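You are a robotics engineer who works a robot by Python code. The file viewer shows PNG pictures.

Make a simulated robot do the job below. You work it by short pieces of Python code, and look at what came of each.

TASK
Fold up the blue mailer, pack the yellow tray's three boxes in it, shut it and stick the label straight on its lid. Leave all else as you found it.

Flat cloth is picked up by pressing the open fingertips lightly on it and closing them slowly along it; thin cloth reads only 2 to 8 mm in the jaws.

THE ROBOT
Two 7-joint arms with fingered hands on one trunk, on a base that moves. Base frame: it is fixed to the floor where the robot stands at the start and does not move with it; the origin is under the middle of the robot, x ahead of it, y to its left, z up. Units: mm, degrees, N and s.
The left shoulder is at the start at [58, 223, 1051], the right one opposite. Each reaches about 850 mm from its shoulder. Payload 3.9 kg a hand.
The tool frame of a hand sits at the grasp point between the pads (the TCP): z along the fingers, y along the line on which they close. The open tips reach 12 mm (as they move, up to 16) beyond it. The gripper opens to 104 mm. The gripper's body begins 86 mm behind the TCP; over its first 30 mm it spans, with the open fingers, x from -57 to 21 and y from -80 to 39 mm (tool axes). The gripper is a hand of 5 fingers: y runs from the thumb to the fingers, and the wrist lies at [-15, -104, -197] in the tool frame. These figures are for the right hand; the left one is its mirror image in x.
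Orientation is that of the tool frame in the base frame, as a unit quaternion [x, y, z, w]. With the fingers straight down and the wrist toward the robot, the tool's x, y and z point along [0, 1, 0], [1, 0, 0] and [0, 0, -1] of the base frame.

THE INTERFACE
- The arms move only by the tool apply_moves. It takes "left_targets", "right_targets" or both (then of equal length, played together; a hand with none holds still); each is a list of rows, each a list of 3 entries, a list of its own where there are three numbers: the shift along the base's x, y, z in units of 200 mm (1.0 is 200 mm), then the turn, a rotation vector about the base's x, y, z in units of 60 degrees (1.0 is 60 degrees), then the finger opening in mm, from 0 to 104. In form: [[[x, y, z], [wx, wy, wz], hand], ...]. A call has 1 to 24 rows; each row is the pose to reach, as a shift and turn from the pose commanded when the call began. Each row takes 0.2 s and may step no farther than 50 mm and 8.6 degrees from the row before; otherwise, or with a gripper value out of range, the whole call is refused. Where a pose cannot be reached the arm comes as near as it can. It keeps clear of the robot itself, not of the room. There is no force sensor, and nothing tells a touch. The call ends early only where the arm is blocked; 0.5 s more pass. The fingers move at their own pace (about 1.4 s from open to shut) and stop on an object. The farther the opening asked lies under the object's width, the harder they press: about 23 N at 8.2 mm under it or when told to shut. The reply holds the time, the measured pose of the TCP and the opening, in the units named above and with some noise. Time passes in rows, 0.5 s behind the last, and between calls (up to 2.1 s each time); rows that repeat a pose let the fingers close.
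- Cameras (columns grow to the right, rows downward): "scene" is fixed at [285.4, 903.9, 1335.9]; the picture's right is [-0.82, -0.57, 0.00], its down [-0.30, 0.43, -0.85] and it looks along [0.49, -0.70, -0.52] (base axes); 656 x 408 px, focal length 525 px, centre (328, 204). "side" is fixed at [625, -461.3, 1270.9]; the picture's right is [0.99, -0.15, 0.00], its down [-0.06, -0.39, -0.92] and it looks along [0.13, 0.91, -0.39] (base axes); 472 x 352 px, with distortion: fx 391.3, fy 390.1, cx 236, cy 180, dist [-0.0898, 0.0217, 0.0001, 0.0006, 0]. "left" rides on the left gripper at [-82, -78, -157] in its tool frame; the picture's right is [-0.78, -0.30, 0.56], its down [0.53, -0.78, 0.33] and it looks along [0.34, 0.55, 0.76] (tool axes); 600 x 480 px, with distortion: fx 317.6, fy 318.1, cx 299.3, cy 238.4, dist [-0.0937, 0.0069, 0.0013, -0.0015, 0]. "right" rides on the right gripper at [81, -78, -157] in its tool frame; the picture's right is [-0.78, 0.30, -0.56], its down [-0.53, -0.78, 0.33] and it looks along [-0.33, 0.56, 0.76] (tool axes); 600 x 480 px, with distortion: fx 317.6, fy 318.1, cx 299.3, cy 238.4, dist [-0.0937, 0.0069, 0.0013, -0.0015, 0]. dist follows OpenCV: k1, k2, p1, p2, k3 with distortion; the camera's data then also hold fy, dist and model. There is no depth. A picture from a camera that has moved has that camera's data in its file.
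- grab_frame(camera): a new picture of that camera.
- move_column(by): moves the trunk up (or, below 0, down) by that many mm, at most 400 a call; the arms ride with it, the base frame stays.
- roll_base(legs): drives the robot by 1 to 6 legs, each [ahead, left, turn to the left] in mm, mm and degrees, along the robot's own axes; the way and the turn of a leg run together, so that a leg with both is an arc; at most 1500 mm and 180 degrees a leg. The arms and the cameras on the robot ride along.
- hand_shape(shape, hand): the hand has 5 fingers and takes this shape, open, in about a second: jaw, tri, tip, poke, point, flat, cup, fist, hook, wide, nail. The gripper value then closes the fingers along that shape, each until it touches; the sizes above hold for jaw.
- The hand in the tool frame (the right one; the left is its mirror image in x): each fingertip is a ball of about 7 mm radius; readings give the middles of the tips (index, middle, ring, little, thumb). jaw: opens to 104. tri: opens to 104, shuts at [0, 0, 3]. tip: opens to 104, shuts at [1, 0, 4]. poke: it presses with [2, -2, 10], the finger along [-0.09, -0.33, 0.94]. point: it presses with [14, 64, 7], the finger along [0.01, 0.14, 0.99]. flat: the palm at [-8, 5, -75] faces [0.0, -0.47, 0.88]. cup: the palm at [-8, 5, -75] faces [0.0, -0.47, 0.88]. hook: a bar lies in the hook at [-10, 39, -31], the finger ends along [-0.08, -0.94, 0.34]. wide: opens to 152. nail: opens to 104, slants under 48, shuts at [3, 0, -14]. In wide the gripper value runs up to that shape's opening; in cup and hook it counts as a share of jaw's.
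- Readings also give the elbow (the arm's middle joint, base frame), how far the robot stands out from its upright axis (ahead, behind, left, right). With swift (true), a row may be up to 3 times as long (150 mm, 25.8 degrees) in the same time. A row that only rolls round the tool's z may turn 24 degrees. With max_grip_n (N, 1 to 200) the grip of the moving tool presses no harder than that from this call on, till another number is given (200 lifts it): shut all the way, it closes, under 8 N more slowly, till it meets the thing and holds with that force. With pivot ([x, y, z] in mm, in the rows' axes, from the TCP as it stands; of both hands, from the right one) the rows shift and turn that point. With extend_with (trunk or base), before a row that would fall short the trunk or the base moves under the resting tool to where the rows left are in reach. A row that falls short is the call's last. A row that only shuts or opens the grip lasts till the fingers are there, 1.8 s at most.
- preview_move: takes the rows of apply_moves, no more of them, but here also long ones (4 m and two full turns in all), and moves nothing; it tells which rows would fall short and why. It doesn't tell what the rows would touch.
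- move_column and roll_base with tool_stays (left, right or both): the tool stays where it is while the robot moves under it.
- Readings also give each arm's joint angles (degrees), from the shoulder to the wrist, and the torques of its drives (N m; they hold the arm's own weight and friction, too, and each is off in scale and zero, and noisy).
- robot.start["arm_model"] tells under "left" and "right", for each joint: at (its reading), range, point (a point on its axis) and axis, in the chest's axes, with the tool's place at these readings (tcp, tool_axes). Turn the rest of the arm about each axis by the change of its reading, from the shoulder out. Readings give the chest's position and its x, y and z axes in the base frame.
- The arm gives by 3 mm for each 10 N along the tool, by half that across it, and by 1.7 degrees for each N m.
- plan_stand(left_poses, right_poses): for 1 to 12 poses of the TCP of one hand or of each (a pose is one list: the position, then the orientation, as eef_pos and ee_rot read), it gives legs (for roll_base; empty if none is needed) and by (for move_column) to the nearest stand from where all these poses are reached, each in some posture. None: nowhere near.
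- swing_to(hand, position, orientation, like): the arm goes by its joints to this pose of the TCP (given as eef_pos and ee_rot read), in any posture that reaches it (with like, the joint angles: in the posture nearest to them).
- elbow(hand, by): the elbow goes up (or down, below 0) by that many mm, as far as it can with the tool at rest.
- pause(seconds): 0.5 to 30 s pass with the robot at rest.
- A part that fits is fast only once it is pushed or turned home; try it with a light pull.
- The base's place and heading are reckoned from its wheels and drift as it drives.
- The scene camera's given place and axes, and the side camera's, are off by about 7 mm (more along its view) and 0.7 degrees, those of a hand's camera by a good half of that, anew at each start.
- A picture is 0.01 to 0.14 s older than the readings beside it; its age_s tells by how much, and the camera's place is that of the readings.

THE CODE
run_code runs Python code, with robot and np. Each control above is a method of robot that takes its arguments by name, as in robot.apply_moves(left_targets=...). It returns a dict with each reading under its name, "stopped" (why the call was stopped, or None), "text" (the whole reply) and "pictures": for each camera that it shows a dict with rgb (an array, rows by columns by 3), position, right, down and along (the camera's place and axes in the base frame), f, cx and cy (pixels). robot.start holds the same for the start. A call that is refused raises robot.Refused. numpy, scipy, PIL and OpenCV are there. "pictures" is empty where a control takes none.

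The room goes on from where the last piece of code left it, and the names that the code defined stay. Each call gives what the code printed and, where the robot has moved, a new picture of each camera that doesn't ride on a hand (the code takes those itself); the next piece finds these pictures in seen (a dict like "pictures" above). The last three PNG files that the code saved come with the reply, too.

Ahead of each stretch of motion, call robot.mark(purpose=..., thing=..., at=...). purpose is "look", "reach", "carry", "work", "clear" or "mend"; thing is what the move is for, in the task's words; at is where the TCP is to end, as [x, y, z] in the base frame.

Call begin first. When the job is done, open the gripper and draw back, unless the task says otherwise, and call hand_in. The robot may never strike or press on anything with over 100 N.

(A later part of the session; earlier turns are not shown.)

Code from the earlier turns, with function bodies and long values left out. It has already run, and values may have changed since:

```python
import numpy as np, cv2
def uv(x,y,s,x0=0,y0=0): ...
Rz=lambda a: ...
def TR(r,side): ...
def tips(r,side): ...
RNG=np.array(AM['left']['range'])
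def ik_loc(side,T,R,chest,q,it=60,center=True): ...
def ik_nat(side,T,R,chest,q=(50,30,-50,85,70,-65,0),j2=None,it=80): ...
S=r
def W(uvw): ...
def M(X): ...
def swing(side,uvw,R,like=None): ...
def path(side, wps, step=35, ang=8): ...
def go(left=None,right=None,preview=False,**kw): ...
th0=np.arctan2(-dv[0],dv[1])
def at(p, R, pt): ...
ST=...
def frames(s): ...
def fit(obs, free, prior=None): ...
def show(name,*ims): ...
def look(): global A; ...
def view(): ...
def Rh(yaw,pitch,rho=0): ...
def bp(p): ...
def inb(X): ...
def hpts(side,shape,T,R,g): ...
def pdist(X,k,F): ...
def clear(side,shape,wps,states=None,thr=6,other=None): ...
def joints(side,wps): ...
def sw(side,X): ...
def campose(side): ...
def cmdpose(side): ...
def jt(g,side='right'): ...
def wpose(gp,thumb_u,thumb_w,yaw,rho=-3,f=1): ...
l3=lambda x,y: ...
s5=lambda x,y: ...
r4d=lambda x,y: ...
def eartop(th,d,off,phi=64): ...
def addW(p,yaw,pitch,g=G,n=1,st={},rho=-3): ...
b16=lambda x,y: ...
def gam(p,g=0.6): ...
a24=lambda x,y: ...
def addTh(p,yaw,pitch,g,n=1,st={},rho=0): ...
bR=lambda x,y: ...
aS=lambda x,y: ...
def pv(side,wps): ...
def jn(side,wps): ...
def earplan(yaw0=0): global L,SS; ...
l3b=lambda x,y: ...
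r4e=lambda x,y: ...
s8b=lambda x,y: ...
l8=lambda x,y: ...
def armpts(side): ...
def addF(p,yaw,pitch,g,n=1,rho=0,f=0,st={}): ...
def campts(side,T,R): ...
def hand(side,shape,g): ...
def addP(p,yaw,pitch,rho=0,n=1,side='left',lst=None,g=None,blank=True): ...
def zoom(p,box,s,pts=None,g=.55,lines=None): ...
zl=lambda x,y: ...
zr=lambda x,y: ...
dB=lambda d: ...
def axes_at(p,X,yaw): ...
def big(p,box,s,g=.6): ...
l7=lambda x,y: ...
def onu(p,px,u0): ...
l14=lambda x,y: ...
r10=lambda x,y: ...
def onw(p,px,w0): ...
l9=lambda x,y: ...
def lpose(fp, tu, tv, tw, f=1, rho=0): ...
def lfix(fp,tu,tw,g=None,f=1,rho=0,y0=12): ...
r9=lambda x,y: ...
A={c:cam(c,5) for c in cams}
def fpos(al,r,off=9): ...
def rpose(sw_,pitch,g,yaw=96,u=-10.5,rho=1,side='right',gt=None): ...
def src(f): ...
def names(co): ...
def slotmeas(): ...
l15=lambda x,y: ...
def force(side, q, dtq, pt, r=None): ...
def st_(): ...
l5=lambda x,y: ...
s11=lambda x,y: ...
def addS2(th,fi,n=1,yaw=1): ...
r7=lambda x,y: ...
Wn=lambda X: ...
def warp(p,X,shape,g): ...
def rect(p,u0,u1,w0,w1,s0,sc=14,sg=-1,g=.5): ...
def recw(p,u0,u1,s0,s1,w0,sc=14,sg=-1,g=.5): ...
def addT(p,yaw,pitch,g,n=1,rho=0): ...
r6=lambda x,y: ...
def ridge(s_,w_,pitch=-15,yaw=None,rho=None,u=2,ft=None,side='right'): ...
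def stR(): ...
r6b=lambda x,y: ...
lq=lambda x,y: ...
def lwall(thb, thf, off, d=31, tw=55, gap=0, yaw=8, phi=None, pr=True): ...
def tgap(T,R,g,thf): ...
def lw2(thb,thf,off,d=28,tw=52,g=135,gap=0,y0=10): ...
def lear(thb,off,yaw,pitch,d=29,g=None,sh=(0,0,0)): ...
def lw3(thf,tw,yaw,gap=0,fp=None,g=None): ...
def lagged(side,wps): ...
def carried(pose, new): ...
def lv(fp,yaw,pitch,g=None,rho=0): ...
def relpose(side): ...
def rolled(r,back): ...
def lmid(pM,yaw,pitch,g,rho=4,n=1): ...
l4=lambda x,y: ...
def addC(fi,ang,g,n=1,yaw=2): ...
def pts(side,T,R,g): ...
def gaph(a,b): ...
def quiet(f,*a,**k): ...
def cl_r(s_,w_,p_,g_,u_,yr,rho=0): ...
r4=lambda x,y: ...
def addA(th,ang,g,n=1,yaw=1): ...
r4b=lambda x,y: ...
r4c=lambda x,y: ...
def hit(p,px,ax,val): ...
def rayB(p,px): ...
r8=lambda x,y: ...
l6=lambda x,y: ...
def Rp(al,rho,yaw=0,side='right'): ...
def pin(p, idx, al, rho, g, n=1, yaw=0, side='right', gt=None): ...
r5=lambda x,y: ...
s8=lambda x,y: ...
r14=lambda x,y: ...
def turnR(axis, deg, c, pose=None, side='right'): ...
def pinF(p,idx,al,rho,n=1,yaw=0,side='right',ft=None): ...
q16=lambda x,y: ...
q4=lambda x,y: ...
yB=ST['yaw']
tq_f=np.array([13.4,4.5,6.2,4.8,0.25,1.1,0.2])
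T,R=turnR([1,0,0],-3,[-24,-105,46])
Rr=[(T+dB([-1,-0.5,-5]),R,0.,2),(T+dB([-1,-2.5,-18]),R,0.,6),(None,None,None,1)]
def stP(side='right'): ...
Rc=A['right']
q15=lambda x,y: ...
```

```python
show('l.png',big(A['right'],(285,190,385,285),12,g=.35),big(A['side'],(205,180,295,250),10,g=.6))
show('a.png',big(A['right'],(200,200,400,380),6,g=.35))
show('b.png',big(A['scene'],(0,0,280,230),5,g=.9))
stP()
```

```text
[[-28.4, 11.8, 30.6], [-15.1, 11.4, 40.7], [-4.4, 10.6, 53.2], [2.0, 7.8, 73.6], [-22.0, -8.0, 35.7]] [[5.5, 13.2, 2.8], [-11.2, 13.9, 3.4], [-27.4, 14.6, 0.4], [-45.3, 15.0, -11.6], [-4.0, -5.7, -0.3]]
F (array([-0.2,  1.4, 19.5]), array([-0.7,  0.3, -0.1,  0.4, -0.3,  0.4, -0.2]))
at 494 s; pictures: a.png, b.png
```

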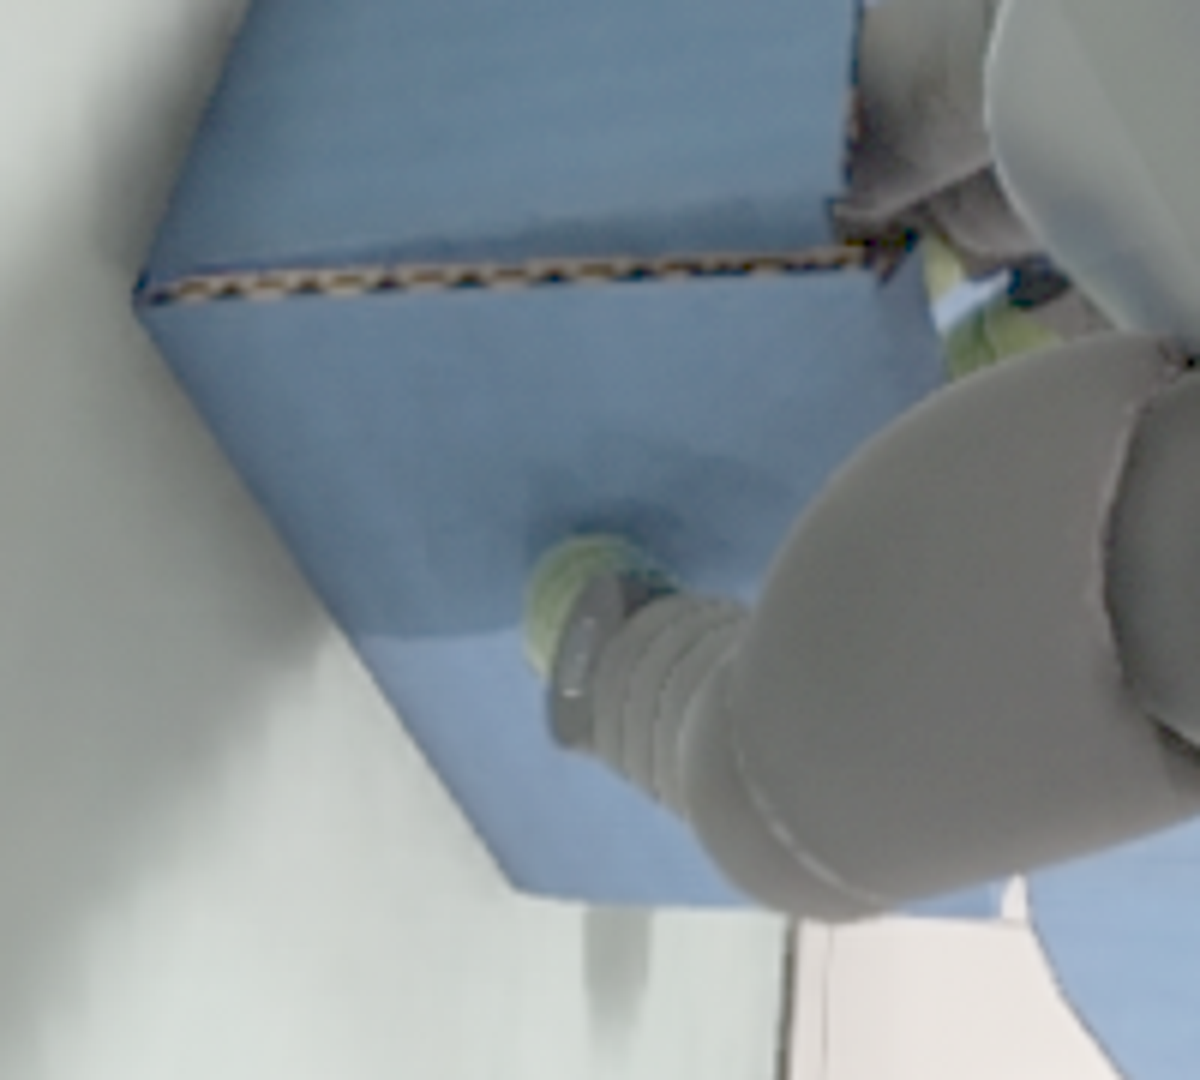

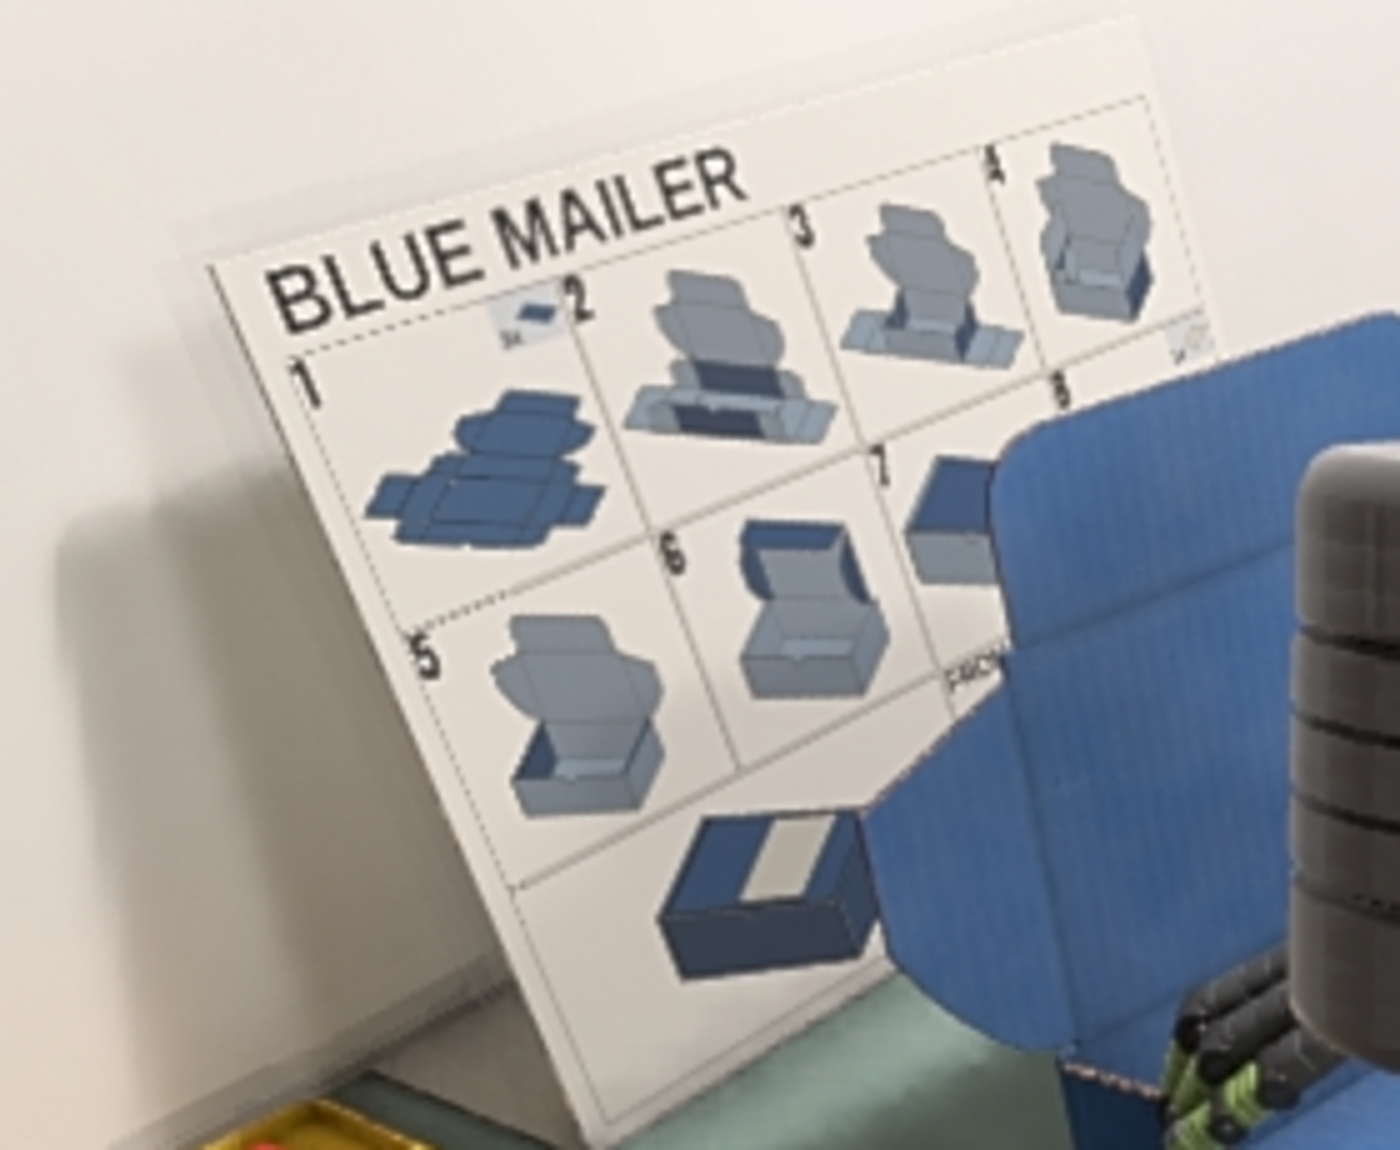

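```python
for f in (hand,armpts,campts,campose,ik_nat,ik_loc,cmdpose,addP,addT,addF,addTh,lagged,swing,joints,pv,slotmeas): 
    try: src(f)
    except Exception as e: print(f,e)
print(relpose('left'),relpose('right')); print(S['text'])
```

```text
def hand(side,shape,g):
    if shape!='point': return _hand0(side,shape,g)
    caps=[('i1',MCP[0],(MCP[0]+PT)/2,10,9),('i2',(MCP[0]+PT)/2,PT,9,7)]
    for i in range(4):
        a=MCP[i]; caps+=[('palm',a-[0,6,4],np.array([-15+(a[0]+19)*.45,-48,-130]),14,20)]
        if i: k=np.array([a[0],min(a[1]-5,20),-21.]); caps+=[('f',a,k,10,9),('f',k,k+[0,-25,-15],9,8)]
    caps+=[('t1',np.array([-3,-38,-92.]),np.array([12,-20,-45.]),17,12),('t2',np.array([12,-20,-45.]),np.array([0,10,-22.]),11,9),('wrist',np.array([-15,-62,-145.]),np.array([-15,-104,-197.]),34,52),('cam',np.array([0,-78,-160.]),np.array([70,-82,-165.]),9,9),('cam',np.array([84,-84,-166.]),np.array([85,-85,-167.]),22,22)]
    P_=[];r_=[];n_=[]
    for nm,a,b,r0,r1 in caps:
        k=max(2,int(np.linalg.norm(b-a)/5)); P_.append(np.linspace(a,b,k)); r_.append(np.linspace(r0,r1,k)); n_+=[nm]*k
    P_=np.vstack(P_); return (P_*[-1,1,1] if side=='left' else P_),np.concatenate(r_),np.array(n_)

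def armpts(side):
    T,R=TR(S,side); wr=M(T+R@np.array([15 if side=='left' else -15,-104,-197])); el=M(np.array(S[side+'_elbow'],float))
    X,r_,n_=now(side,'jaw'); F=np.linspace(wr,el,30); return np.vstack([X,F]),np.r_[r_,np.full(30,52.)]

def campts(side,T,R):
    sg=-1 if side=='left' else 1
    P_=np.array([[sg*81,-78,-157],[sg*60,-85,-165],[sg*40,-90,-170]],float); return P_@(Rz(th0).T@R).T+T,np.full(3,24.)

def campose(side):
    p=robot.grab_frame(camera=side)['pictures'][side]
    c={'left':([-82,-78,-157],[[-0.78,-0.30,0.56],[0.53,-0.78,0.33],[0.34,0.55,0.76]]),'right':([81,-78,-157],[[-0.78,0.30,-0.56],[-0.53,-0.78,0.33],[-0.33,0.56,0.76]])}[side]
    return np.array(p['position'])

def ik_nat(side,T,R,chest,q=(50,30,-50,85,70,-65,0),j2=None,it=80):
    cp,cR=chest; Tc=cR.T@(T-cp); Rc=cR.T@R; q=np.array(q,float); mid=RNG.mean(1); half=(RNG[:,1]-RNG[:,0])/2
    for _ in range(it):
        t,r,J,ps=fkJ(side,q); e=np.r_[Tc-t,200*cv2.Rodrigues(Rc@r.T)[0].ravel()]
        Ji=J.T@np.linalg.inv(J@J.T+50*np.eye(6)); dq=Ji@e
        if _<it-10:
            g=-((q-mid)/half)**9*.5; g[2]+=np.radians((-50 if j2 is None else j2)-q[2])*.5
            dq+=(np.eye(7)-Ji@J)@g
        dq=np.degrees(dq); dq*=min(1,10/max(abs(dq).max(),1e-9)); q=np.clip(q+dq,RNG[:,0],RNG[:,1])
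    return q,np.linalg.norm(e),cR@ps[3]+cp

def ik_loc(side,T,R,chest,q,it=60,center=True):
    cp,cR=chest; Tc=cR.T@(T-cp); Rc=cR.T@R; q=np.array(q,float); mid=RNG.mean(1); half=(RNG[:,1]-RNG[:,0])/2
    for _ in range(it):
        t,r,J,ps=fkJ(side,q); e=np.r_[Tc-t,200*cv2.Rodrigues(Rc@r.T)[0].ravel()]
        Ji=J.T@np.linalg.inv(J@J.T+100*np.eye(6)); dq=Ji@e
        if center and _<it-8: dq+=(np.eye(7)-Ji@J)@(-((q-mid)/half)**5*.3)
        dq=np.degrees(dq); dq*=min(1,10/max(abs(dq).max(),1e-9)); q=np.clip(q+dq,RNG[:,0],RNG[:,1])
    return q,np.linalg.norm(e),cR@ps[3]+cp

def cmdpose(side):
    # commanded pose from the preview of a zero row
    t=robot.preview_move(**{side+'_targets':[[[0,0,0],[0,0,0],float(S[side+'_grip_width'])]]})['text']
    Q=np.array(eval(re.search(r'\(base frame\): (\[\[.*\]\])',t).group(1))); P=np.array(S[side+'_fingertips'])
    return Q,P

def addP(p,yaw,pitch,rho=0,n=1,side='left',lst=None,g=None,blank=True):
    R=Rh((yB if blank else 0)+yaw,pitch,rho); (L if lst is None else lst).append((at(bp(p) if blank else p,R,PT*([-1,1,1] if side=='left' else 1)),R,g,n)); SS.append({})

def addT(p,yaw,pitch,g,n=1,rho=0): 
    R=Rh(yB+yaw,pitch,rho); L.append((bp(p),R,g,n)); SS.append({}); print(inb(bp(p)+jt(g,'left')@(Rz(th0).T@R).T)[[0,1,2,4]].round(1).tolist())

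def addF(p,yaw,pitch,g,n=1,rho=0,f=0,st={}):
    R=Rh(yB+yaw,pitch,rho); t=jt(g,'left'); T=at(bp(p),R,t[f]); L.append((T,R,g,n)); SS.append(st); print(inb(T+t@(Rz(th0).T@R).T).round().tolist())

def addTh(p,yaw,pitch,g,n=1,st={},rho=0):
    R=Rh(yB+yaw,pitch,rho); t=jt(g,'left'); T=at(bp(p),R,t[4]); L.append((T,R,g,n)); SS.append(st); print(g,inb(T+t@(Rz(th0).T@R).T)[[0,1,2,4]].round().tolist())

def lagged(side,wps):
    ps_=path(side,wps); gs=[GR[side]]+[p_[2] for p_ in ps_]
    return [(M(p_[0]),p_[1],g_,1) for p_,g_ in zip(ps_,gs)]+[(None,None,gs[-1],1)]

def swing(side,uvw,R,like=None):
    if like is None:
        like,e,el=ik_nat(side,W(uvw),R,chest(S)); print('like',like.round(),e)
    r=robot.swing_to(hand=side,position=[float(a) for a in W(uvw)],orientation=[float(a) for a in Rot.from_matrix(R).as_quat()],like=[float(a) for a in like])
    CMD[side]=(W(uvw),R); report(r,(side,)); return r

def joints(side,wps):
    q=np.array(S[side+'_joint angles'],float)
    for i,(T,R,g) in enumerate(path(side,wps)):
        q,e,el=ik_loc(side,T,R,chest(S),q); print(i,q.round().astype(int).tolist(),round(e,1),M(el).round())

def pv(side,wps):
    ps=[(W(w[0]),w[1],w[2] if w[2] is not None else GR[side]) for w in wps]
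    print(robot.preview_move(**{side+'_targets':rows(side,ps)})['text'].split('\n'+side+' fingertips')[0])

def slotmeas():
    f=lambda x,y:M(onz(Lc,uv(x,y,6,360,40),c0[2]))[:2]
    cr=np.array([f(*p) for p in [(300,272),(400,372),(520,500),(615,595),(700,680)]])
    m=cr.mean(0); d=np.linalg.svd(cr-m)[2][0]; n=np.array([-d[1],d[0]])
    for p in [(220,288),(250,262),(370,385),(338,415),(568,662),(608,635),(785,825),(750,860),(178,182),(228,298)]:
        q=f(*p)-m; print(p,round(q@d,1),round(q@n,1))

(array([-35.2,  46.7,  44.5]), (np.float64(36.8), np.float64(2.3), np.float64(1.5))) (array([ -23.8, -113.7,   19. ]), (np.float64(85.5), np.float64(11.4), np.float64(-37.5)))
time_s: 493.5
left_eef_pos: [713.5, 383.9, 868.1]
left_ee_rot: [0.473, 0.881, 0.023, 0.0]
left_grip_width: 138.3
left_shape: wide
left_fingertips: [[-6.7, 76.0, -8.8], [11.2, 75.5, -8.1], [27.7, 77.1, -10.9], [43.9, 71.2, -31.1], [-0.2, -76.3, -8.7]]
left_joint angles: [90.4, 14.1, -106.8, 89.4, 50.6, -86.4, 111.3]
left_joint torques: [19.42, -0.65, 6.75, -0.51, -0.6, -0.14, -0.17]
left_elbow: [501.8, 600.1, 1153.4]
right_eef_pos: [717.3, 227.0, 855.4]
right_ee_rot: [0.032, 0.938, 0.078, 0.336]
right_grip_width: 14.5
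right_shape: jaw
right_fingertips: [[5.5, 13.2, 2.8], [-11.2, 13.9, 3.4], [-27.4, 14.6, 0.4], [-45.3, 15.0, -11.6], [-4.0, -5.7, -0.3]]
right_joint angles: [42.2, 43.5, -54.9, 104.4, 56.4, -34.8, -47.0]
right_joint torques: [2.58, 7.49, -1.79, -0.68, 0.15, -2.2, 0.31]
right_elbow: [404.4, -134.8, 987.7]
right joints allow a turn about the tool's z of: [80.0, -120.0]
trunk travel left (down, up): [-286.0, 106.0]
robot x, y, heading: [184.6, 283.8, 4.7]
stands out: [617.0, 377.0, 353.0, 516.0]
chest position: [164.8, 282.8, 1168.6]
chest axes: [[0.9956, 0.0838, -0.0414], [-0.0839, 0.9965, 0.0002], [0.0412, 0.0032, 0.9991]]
at 494 s; pictures: none, as the robot has not moved
```

```python
import itertools
F_=frames(ST); XR,rR=armpts('right'); cR_,crr=campts('right',M(TR(S,'right')[0]),TR(S,'right')[1]); XR=np.vstack([XR,cR_]); rR=np.r_[rR,crr]
def segd(a,b,X,r):
    e=b-a; t=np.clip((X-a)@e/(e@e),0,.93); return (np.linalg.norm(X-a-t[:,None]*e,axis=1)-r).min()
res=[]; qL=np.array(S['left_joint angles'],float)
for yaw,pitch,rho,g,idx,u_ in itertools.product((-100,-85,-70,-55,-40,-25,-10,5),(-10,5,20,35),(-30,-15,0,15,30),(50,100),(0,1,2),(25,38)):
    R=Rh(yB+yaw,pitch,rho); t=jt(g,'left'); T=at(bp([u_,-103,78]),R,t[idx]); X,r_,n_=hpts('left','wide',T,R,g)
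    dh=(np.linalg.norm(X[:,None]-XR,axis=2)-rR).min(1)-r_
    if dh.min()<4: continue
    db=min((pdist(X,k,F_)-r_).min() for k in('lid','dustR','back','front','tuck'))
    ds=(pdist(X,'spR',F_)-r_).min()
    if db<5 or ds<-2.5: continue
    C=T+Rz(th0).T@R@np.array([-82,-78,-157.]); m=n_!='cam'
    vis=[min(segd(C,bp([uu,-99,0]),X[m],r_[m]),segd(C,bp([uu,-99,0]),XR,rR)) for uu in(27,44)]
    res.append((round(min(dh.min(),db),1),yaw,pitch,rho,g,idx,u_,round(dh.min(),1),round(db,1),np.round(vis,1).tolist(),inb(C)[0].round().tolist()))
res.sort(reverse=True); print(len(res))
for r in [r for r in res if max(r[9])>0][:45]: print(r)
print(RNG)
```

```text
206
(np.float64(16.8), -100, 20, 30, 100, 2, 25, np.float64(16.8), np.float64(18.2), [16.4, 12.3], [-87.0, 101.0, 111.0])
(np.float64(16.8), -100, 20, 15, 100, 2, 25, np.float64(17.7), np.float64(16.8), [9.9, -0.7], [-74.0, 99.0, 147.0])
(np.float64(16.3), -55, 20, 15, 100, 0, 38, np.float64(16.8), np.float64(16.3), [2.1, 1.6], [-148.0, -12.0, 159.0])
(np.float64(16.2), -70, 5, 15, 100, 0, 25, np.float64(17.2), np.float64(16.2), [2.9, 8.3], [-131.0, -2.0, 201.0])
(np.float64(15.0), -55, 35, -15, 100, 0, 38, np.float64(15.0), np.float64(15.5), [9.4, -0.4], [-127.0, 29.0, 150.0])
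(np.float64(14.6), -85, 20, 15, 100, 1, 25, np.float64(15.6), np.float64(14.6), [19.5, 11.2], [-107.0, 68.0, 155.0])
(np.float64(14.1), -55, 5, 0, 100, 0, 38, np.float64(21.7), np.float64(14.1), [-2.1, 5.3], [-109.0, -25.0, 226.0])
(np.float64(14.1), -70, 20, 30, 100, 0, 25, np.float64(14.1), np.float64(18.3), [19.7, 20.5], [-148.0, 27.0, 130.0])
(np.float64(14.1), -100, 5, 15, 100, 2, 25, np.float64(14.1), np.float64(21.4), [5.2, 1.1], [-91.0, 69.0, 189.0])
(np.float64(14.0), -55, 20, 0, 100, 0, 38, np.float64(20.9), np.float64(14.0), [4.1, 10.3], [-128.0, 2.0, 182.0])
(np.float64(13.9), -85, 5, 15, 100, 1, 25, np.float64(13.9), np.float64(18.5), [15.3, 7.7], [-116.0, 34.0, 197.0])
(np.float64(13.8), -85, -10, 30, 100, 0, 25, np.float64(13.8), np.float64(16.7), [-2.0, 5.0], [-140.0, -12.0, 197.0])
(np.float64(13.8), -100, 5, 30, 100, 1, 25, np.float64(19.2), np.float64(13.8), [29.0, 20.8], [-102.0, 70.0, 160.0])
(np.float64(13.5), -70, 20, 0, 100, 1, 38, np.float64(15.5), np.float64(13.5), [15.0, 5.4], [-112.0, 36.0, 183.0])
(np.float64(13.4), -70, 20, 15, 100, 1, 38, np.float64(13.4), np.float64(15.3), [14.8, 17.2], [-134.0, 28.0, 155.0])
(np.float64(13.3), -85, 35, 0, 100, 2, 38, np.float64(13.3), np.float64(13.5), [2.7, -0.1], [-89.0, 88.0, 129.0])
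(np.float64(12.9), -100, -10, 15, 100, 2, 38, np.float64(18.0), np.float64(12.9), [15.8, 5.6], [-94.0, 29.0, 222.0])
(np.float64(12.8), -70, 20, 15, 100, 0, 25, np.float64(19.2), np.float64(12.8), [16.1, 20.0], [-131.0, 33.0, 159.0])
(np.float64(12.8), -85, 20, 0, 100, 2, 38, np.float64(12.8), np.float64(14.0), [4.5, -5.0], [-87.0, 68.0, 179.0])
(np.float64(12.7), -70, 5, 0, 100, 1, 38, np.float64(16.3), np.float64(12.7), [8.6, 2.1], [-100.0, 5.0, 227.0])
(np.float64(12.7), -85, 5, 0, 100, 2, 38, np.float64(12.7), np.float64(13.7), [1.5, -0.1], [-85.0, 36.0, 223.0])
(np.float64(12.7), -85, -10, 0, 100, 2, 38, np.float64(13.7), np.float64(12.7), [3.0, -5.5], [-81.0, -6.0, 256.0])
(np.float64(12.6), -40, -10, 0, 100, 0, 38, np.float64(12.6), np.float64(17.8), [-7.1, 1.4], [-91.0, -94.0, 259.0])
(np.float64(12.3), -85, 5, 30, 100, 1, 38, np.float64(14.2), np.float64(12.3), [15.6, 19.7], [-129.0, 31.0, 160.0])
(np.float64(12.2), -100, 5, 30, 100, 2, 38, np.float64(16.5), np.float64(12.2), [23.4, 14.1], [-101.0, 73.0, 148.0])
(np.float64(12.1), -55, 35, 0, 100, 0, 38, np.float64(19.4), np.float64(12.1), [17.1, 13.9], [-140.0, 19.0, 132.0])
(np.float64(12.1), -70, 35, 0, 100, 1, 38, np.float64(14.8), np.float64(12.1), [13.5, 4.0], [-119.0, 56.0, 132.0])
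(np.float64(12.1), -100, -10, 30, 100, 1, 25, np.float64(12.1), np.float64(20.9), [12.7, 19.2], [-126.0, 30.0, 189.0])
(np.float64(12.0), -85, 35, 15, 100, 2, 38, np.float64(15.2), np.float64(12.0), [13.5, 4.1], [-98.0, 87.0, 98.0])
(np.float64(11.9), -55, 35, 30, 100, 0, 38, np.float64(11.9), np.float64(14.4), [24.0, 27.0], [-154.0, 10.0, 86.0])
(np.float64(11.8), -55, 35, 15, 100, 0, 38, np.float64(16.6), np.float64(11.8), [21.9, 21.1], [-150.0, 13.0, 110.0])
(np.float64(11.7), -55, -10, 0, 100, 0, 25, np.float64(11.7), np.float64(15.9), [-0.1, 4.0], [-98.0, -60.0, 259.0])
(np.float64(11.7), -100, -10, 15, 100, 2, 25, np.float64(11.7), np.float64(25.9), [7.9, -1.8], [-107.0, 29.0, 222.0])
(np.float64(11.7), -100, -10, 15, 100, 1, 25, np.float64(19.3), np.float64(11.7), [15.5, 8.4], [-92.0, 24.0, 230.0])
(np.float64(11.5), -85, 35, 30, 100, 1, 25, np.float64(17.6), np.float64(11.5), [30.4, 22.4], [-100.0, 90.0, 79.0])
(np.float64(11.3), -55, 20, -15, 100, 0, 38, np.float64(17.3), np.float64(11.3), [10.5, 3.6], [-104.0, 19.0, 198.0])
(np.float64(11.3), -70, 5, 30, 100, 0, 38, np.float64(16.5), np.float64(11.3), [-0.2, 1.8], [-144.0, -11.0, 168.0])
(np.float64(11.3), -85, 20, 30, 100, 1, 25, np.float64(11.3), np.float64(18.5), [28.9, 22.3], [-123.0, 67.0, 123.0])
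(np.float64(11.2), -70, 35, 30, 100, 0, 25, np.float64(16.8), np.float64(11.2), [33.3, 34.7], [-131.0, 55.0, 86.0])
(np.float64(10.9), -55, 5, 0, 100, 0, 25, np.float64(10.9), np.float64(27.1), [-3.2, 1.7], [-122.0, -25.0, 226.0])
(np.float64(10.9), -70, 35, 15, 100, 1, 38, np.float64(13.9), np.float64(10.9), [25.6, 16.3], [-129.0, 52.0, 107.0])
(np.float64(10.8), -85, 35, 30, 100, 2, 25, np.float64(10.8), np.float64(15.3), [17.7, 9.4], [-113.0, 87.0, 67.0])
(np.float64(10.8), -85, 20, 15, 100, 2, 38, np.float64(10.8), np.float64(16.2), [14.0, 7.0], [-110.0, 66.0, 147.0])
(np.float64(10.8), -85, 5, 30, 100, 0, 25, np.float64(19.4), np.float64(10.8), [15.1, 20.0], [-127.0, 33.0, 168.0])
(np.float64(10.5), -85, 35, 15, 100, 1, 25, np.float64(18.3), np.float64(10.5), [18.9, 9.9], [-96.0, 90.0, 107.0])
[[ -66.  170.]
 [ -23.  147.]
 [-147.  147.]
 [   2.  144.]
 [-164.  164.]
 [-115.  115.]
 [-172.  172.]]
at 494 s; pictures: none, as the robot has not moved
```

```python
L=[];SS=[]
addT([-35.2,46.7,62],36.8,2.3,138,2,rho=1.5)
addT([-34,44,84],33,2.3,134,1,rho=1.5)
addT([-28,15,90],-5,4,110,5,rho=2)
addT([-5,-30,86],-50,8,100,6,rho=3)
addF([35,-101,90],-75,12,100,4,rho=3,f=1)
ST.update(earLB=105,spR=59,inR=120)
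clear('left','wide',L,None,thr=12,other=(XR,rR)); joints('left',L); go(left=L,preview=True)
```

```text
[[28.1, 85.8, 72.0], [17.8, 100.2, 71.2], [8.9, 112.4, 74.8], [-97.6, 0.8, 66.6]]
[[30.2, 77.9, 92.3], [20.9, 92.9, 91.5], [12.8, 105.9, 95.2], [-97.6, 3.4, 87.1]]
[[32.9, 3.5, 92.3], [34.6, 20.6, 91.8], [36.6, 37.0, 96.3], [-90.6, 20.8, 84.7]]
[[26.8, -77.6, 90.6], [39.9, -66.7, 90.5], [53.0, -56.3, 95.5], [-41.3, 14.1, 75.9]]
[[19.0, -105.0, 90.0], [35.0, -101.0, 90.0], [51.0, -97.0, 95.0], [63.0, -87.0, 114.0], [-4.0, 6.0, 67.0]]
0 wp 0 {}
1 wp 0 {}
2 wp 1 {}
3 wp 2 {}
4 wp 2 {}
5 wp 2 {}
6 wp 2 {}
7 wp 2 {}
8 wp 3 {}
9 wp 3 {}
10 wp 3 {}
11 wp 3 {}
12 wp 3 {}
13 wp 3 {}
14 wp 4 {}
15 wp 4 {}
16 wp 4 {}
17 wp 4 {}
0 [84, 16, -97, 89, 45, -92, 105] 0.0 [-147.  292.  299.]
1 [86, 16, -98, 89, 46, -92, 105] 0.0 [-146.  292.  308.]
2 [89, 17, -98, 91, 48, -90, 102] 0.0 [-146.  298.  325.]
3 [87, 19, -95, 94, 45, -88, 95] 0.0 [-149.  308.  314.]
4 [84, 20, -92, 95, 42, -85, 88] 0.0 [-153.  318.  302.]
5 [82, 22, -88, 96, 40, -81, 79] 0.0 [-158.  326.  290.]
6 [79, 23, -85, 97, 39, -78, 71] 0.0 [-163.  333.  278.]
7 [77, 24, -82, 97, 40, -74, 62] 0.0 [-168.  339.  268.]
8 [74, 25, -79, 97, 41, -70, 53] 0.0 [-172.  342.  256.]
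9 [72, 25, -76, 95, 43, -65, 43] 0.0 [-176.  342.  245.]
10 [70, 24, -73, 93, 47, -61, 32] 0.0 [-178.  341.  237.]
11 [69, 24, -70, 90, 52, -58, 20] 0.0 [-179.  337.  231.]
12 [68, 23, -68, 87, 59, -56, 8] 0.0 [-179.  332.  227.]
13 [68, 21, -67, 83, 66, -55, -5] 0.0 [-177.  324.  223.]
14 [67, 19, -64, 79, 72, -55, -17] 0.0 [-176.  315.  219.]
15 [66, 17, -62, 74, 79, -57, -29] 0.0 [-174.  304.  215.]
16 [66, 15, -59, 68, 84, -60, -40] 0.0 [-172.  290.  214.]
17 [67, 12, -57, 61, 89, -63, -51] 0.0 [-168.  273.  215.]
18 rows: every row is in reach
left fingertips at the last pose, as now bent (base frame): [[763.0, 212.0, 928.0], [780.0, 215.0, 927.0], [795.0, 218.0, 932.0], [809.0, 230.0, 951.0], [740.0, 360.0, 897.0]]
at 494 s; pictures: scene, side
```

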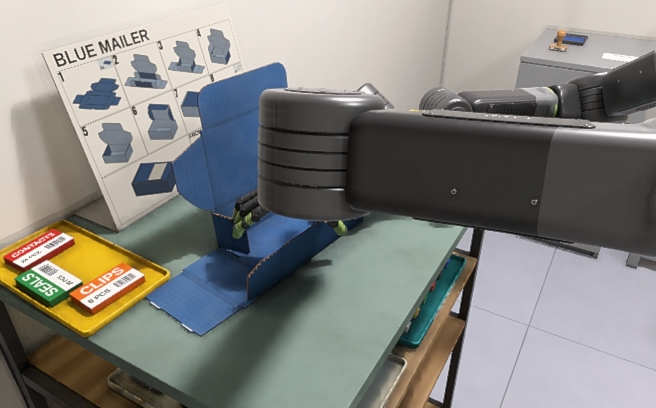

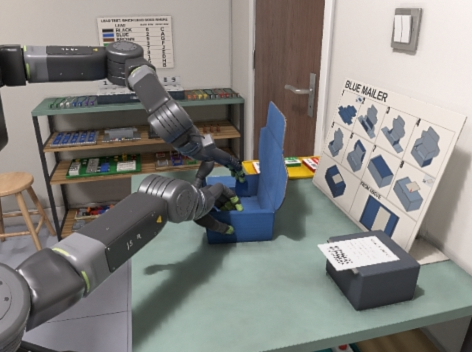

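```python
robot.mark(purpose='reach',thing='blue mailer right side wall (its top)',at=[float(x) for x in W(L[-1][0])])
go(left=L[:2]); look(); stP()
```

```text
left tcp [53.48 52.12 83.91] err [-2.61 -0.09 -0.09] 0.3deg g 134.1 q [  94.   16. -105.   92.   53.  -86.  107.] tq [18.69, -0.75, 6.79, -0.72, -0.7, -0.07, -0.17]
   tips [[122.3, 77.3, 93.3], [115.6, 93.2, 93.6], [109.9, 108.2, 97.1], [98.1, 120.4, 116.2], [-14.5, 20.0, 87.5]]
right tcp [  43.08 -102.46   31.01] err [-0.16  2.81 11.99] 0.8deg g 14.4 q [ 42.  43. -55. 104.  56. -35. -47.] tq [3.23, 6.64, -0.27, 1.49, 0.08, -1.95, 0.33]
   tips [[41.9, -88.3, 27.6], [55.2, -90.6, 37.6], [64.9, -93.1, 48.6], [70.8, -97.0, 70.1], [44.2, -109.2, 31.4]]
  >> left joints allow a turn about the tool's z of: [170.0, -100.0]
[[-27.6, 9.9, 28.6], [-14.1, 9.6, 38.6], [-4.2, 8.5, 49.6], [2.3, 5.5, 71.1], [-22.4, -10.4, 32.4]] [[5.5, 13.2, 2.8], [-11.2, 13.9, 3.4], [-25.9, 14.2, 0.9], [-44.4, 14.5, -12.1], [-2.3, -6.4, -0.1]]
F (array([ 3.4,  1.8, 15.2]), array([-1.2, -0.1,  0.5,  0.7, -0.7,  0.2, -0.2]))
at 495 s; pictures: scene, side, a.png, b.png
```

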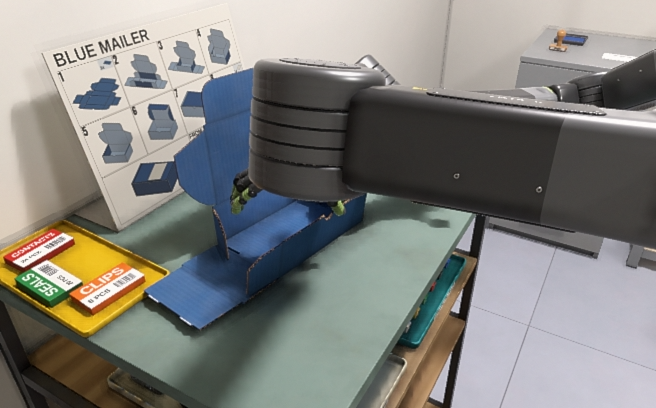

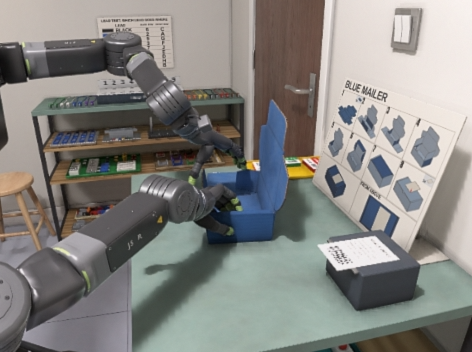

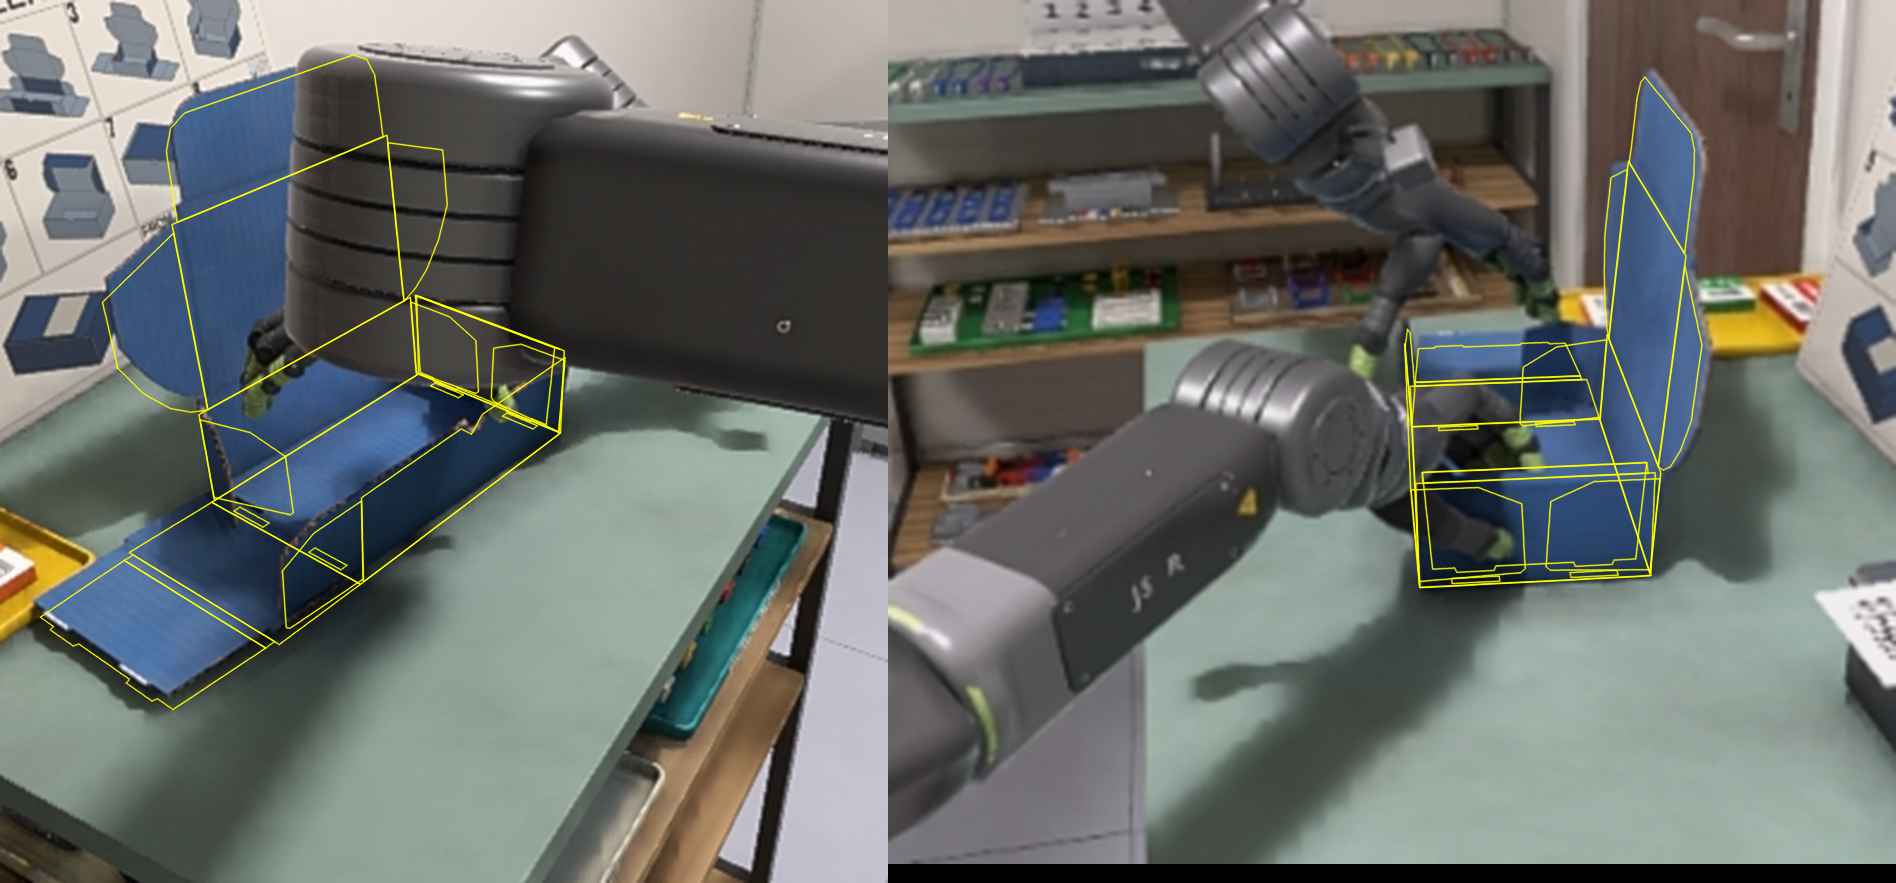

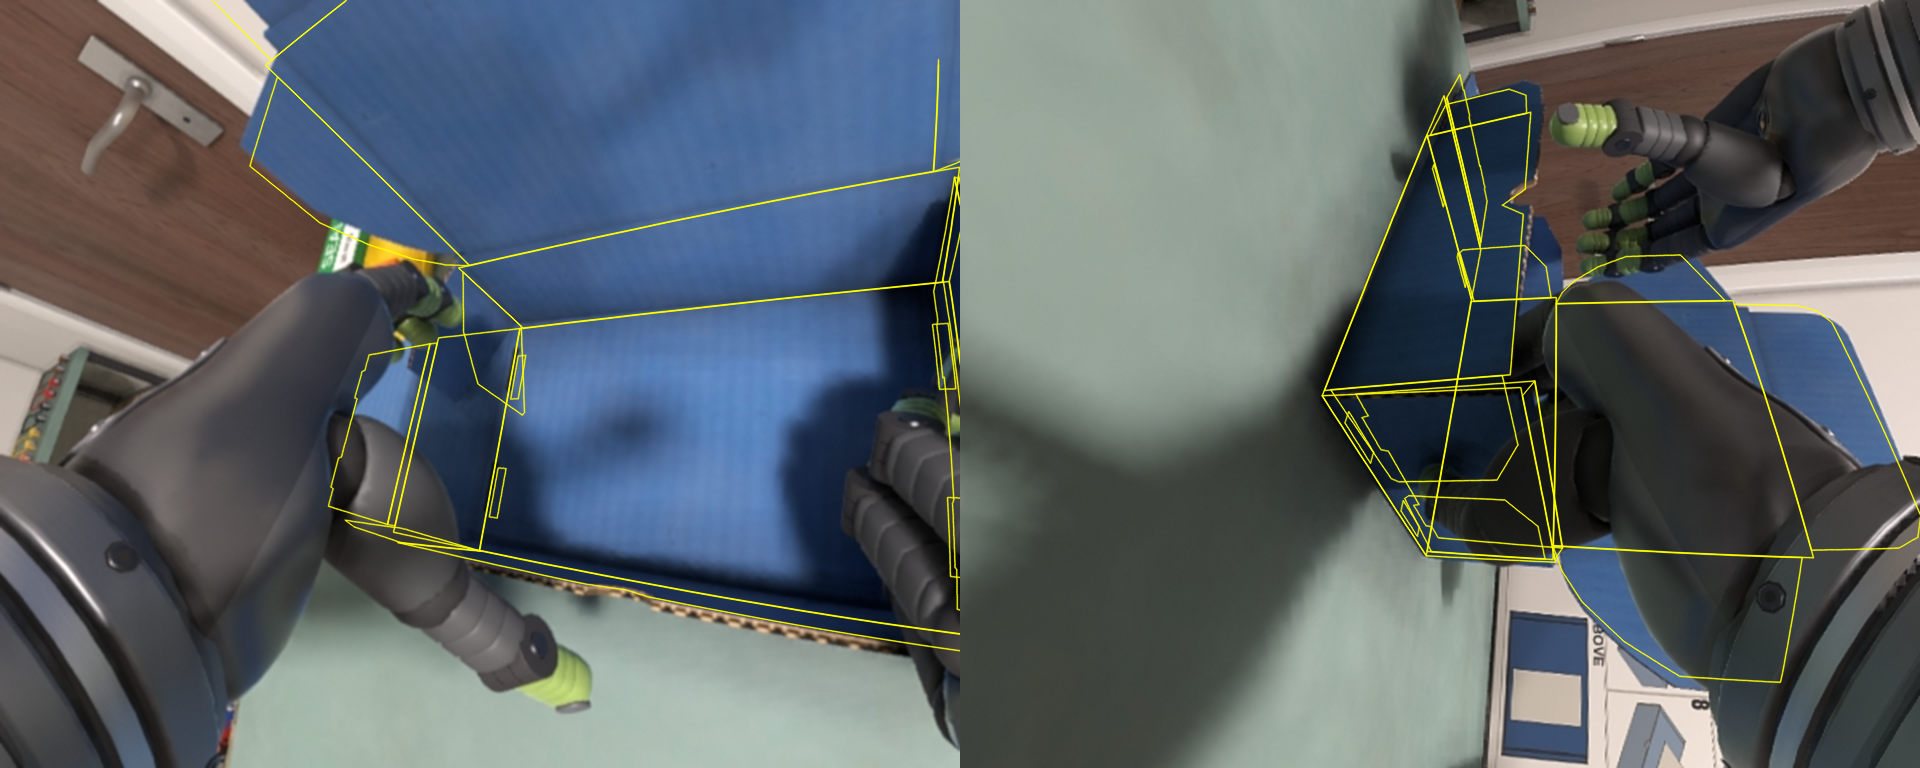

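```python
show('a.png',big(A['right'],(200,200,400,380),6,g=.35),big(A['right'],(345,220,395,265),16,g=.35))
show('b.png',big(A['left'],(520,100,600,330),6,g=.3),big(A['side'],(205,180,295,250),12,g=.6))
```

```text
at 495 s; pictures: a.png, b.png
```

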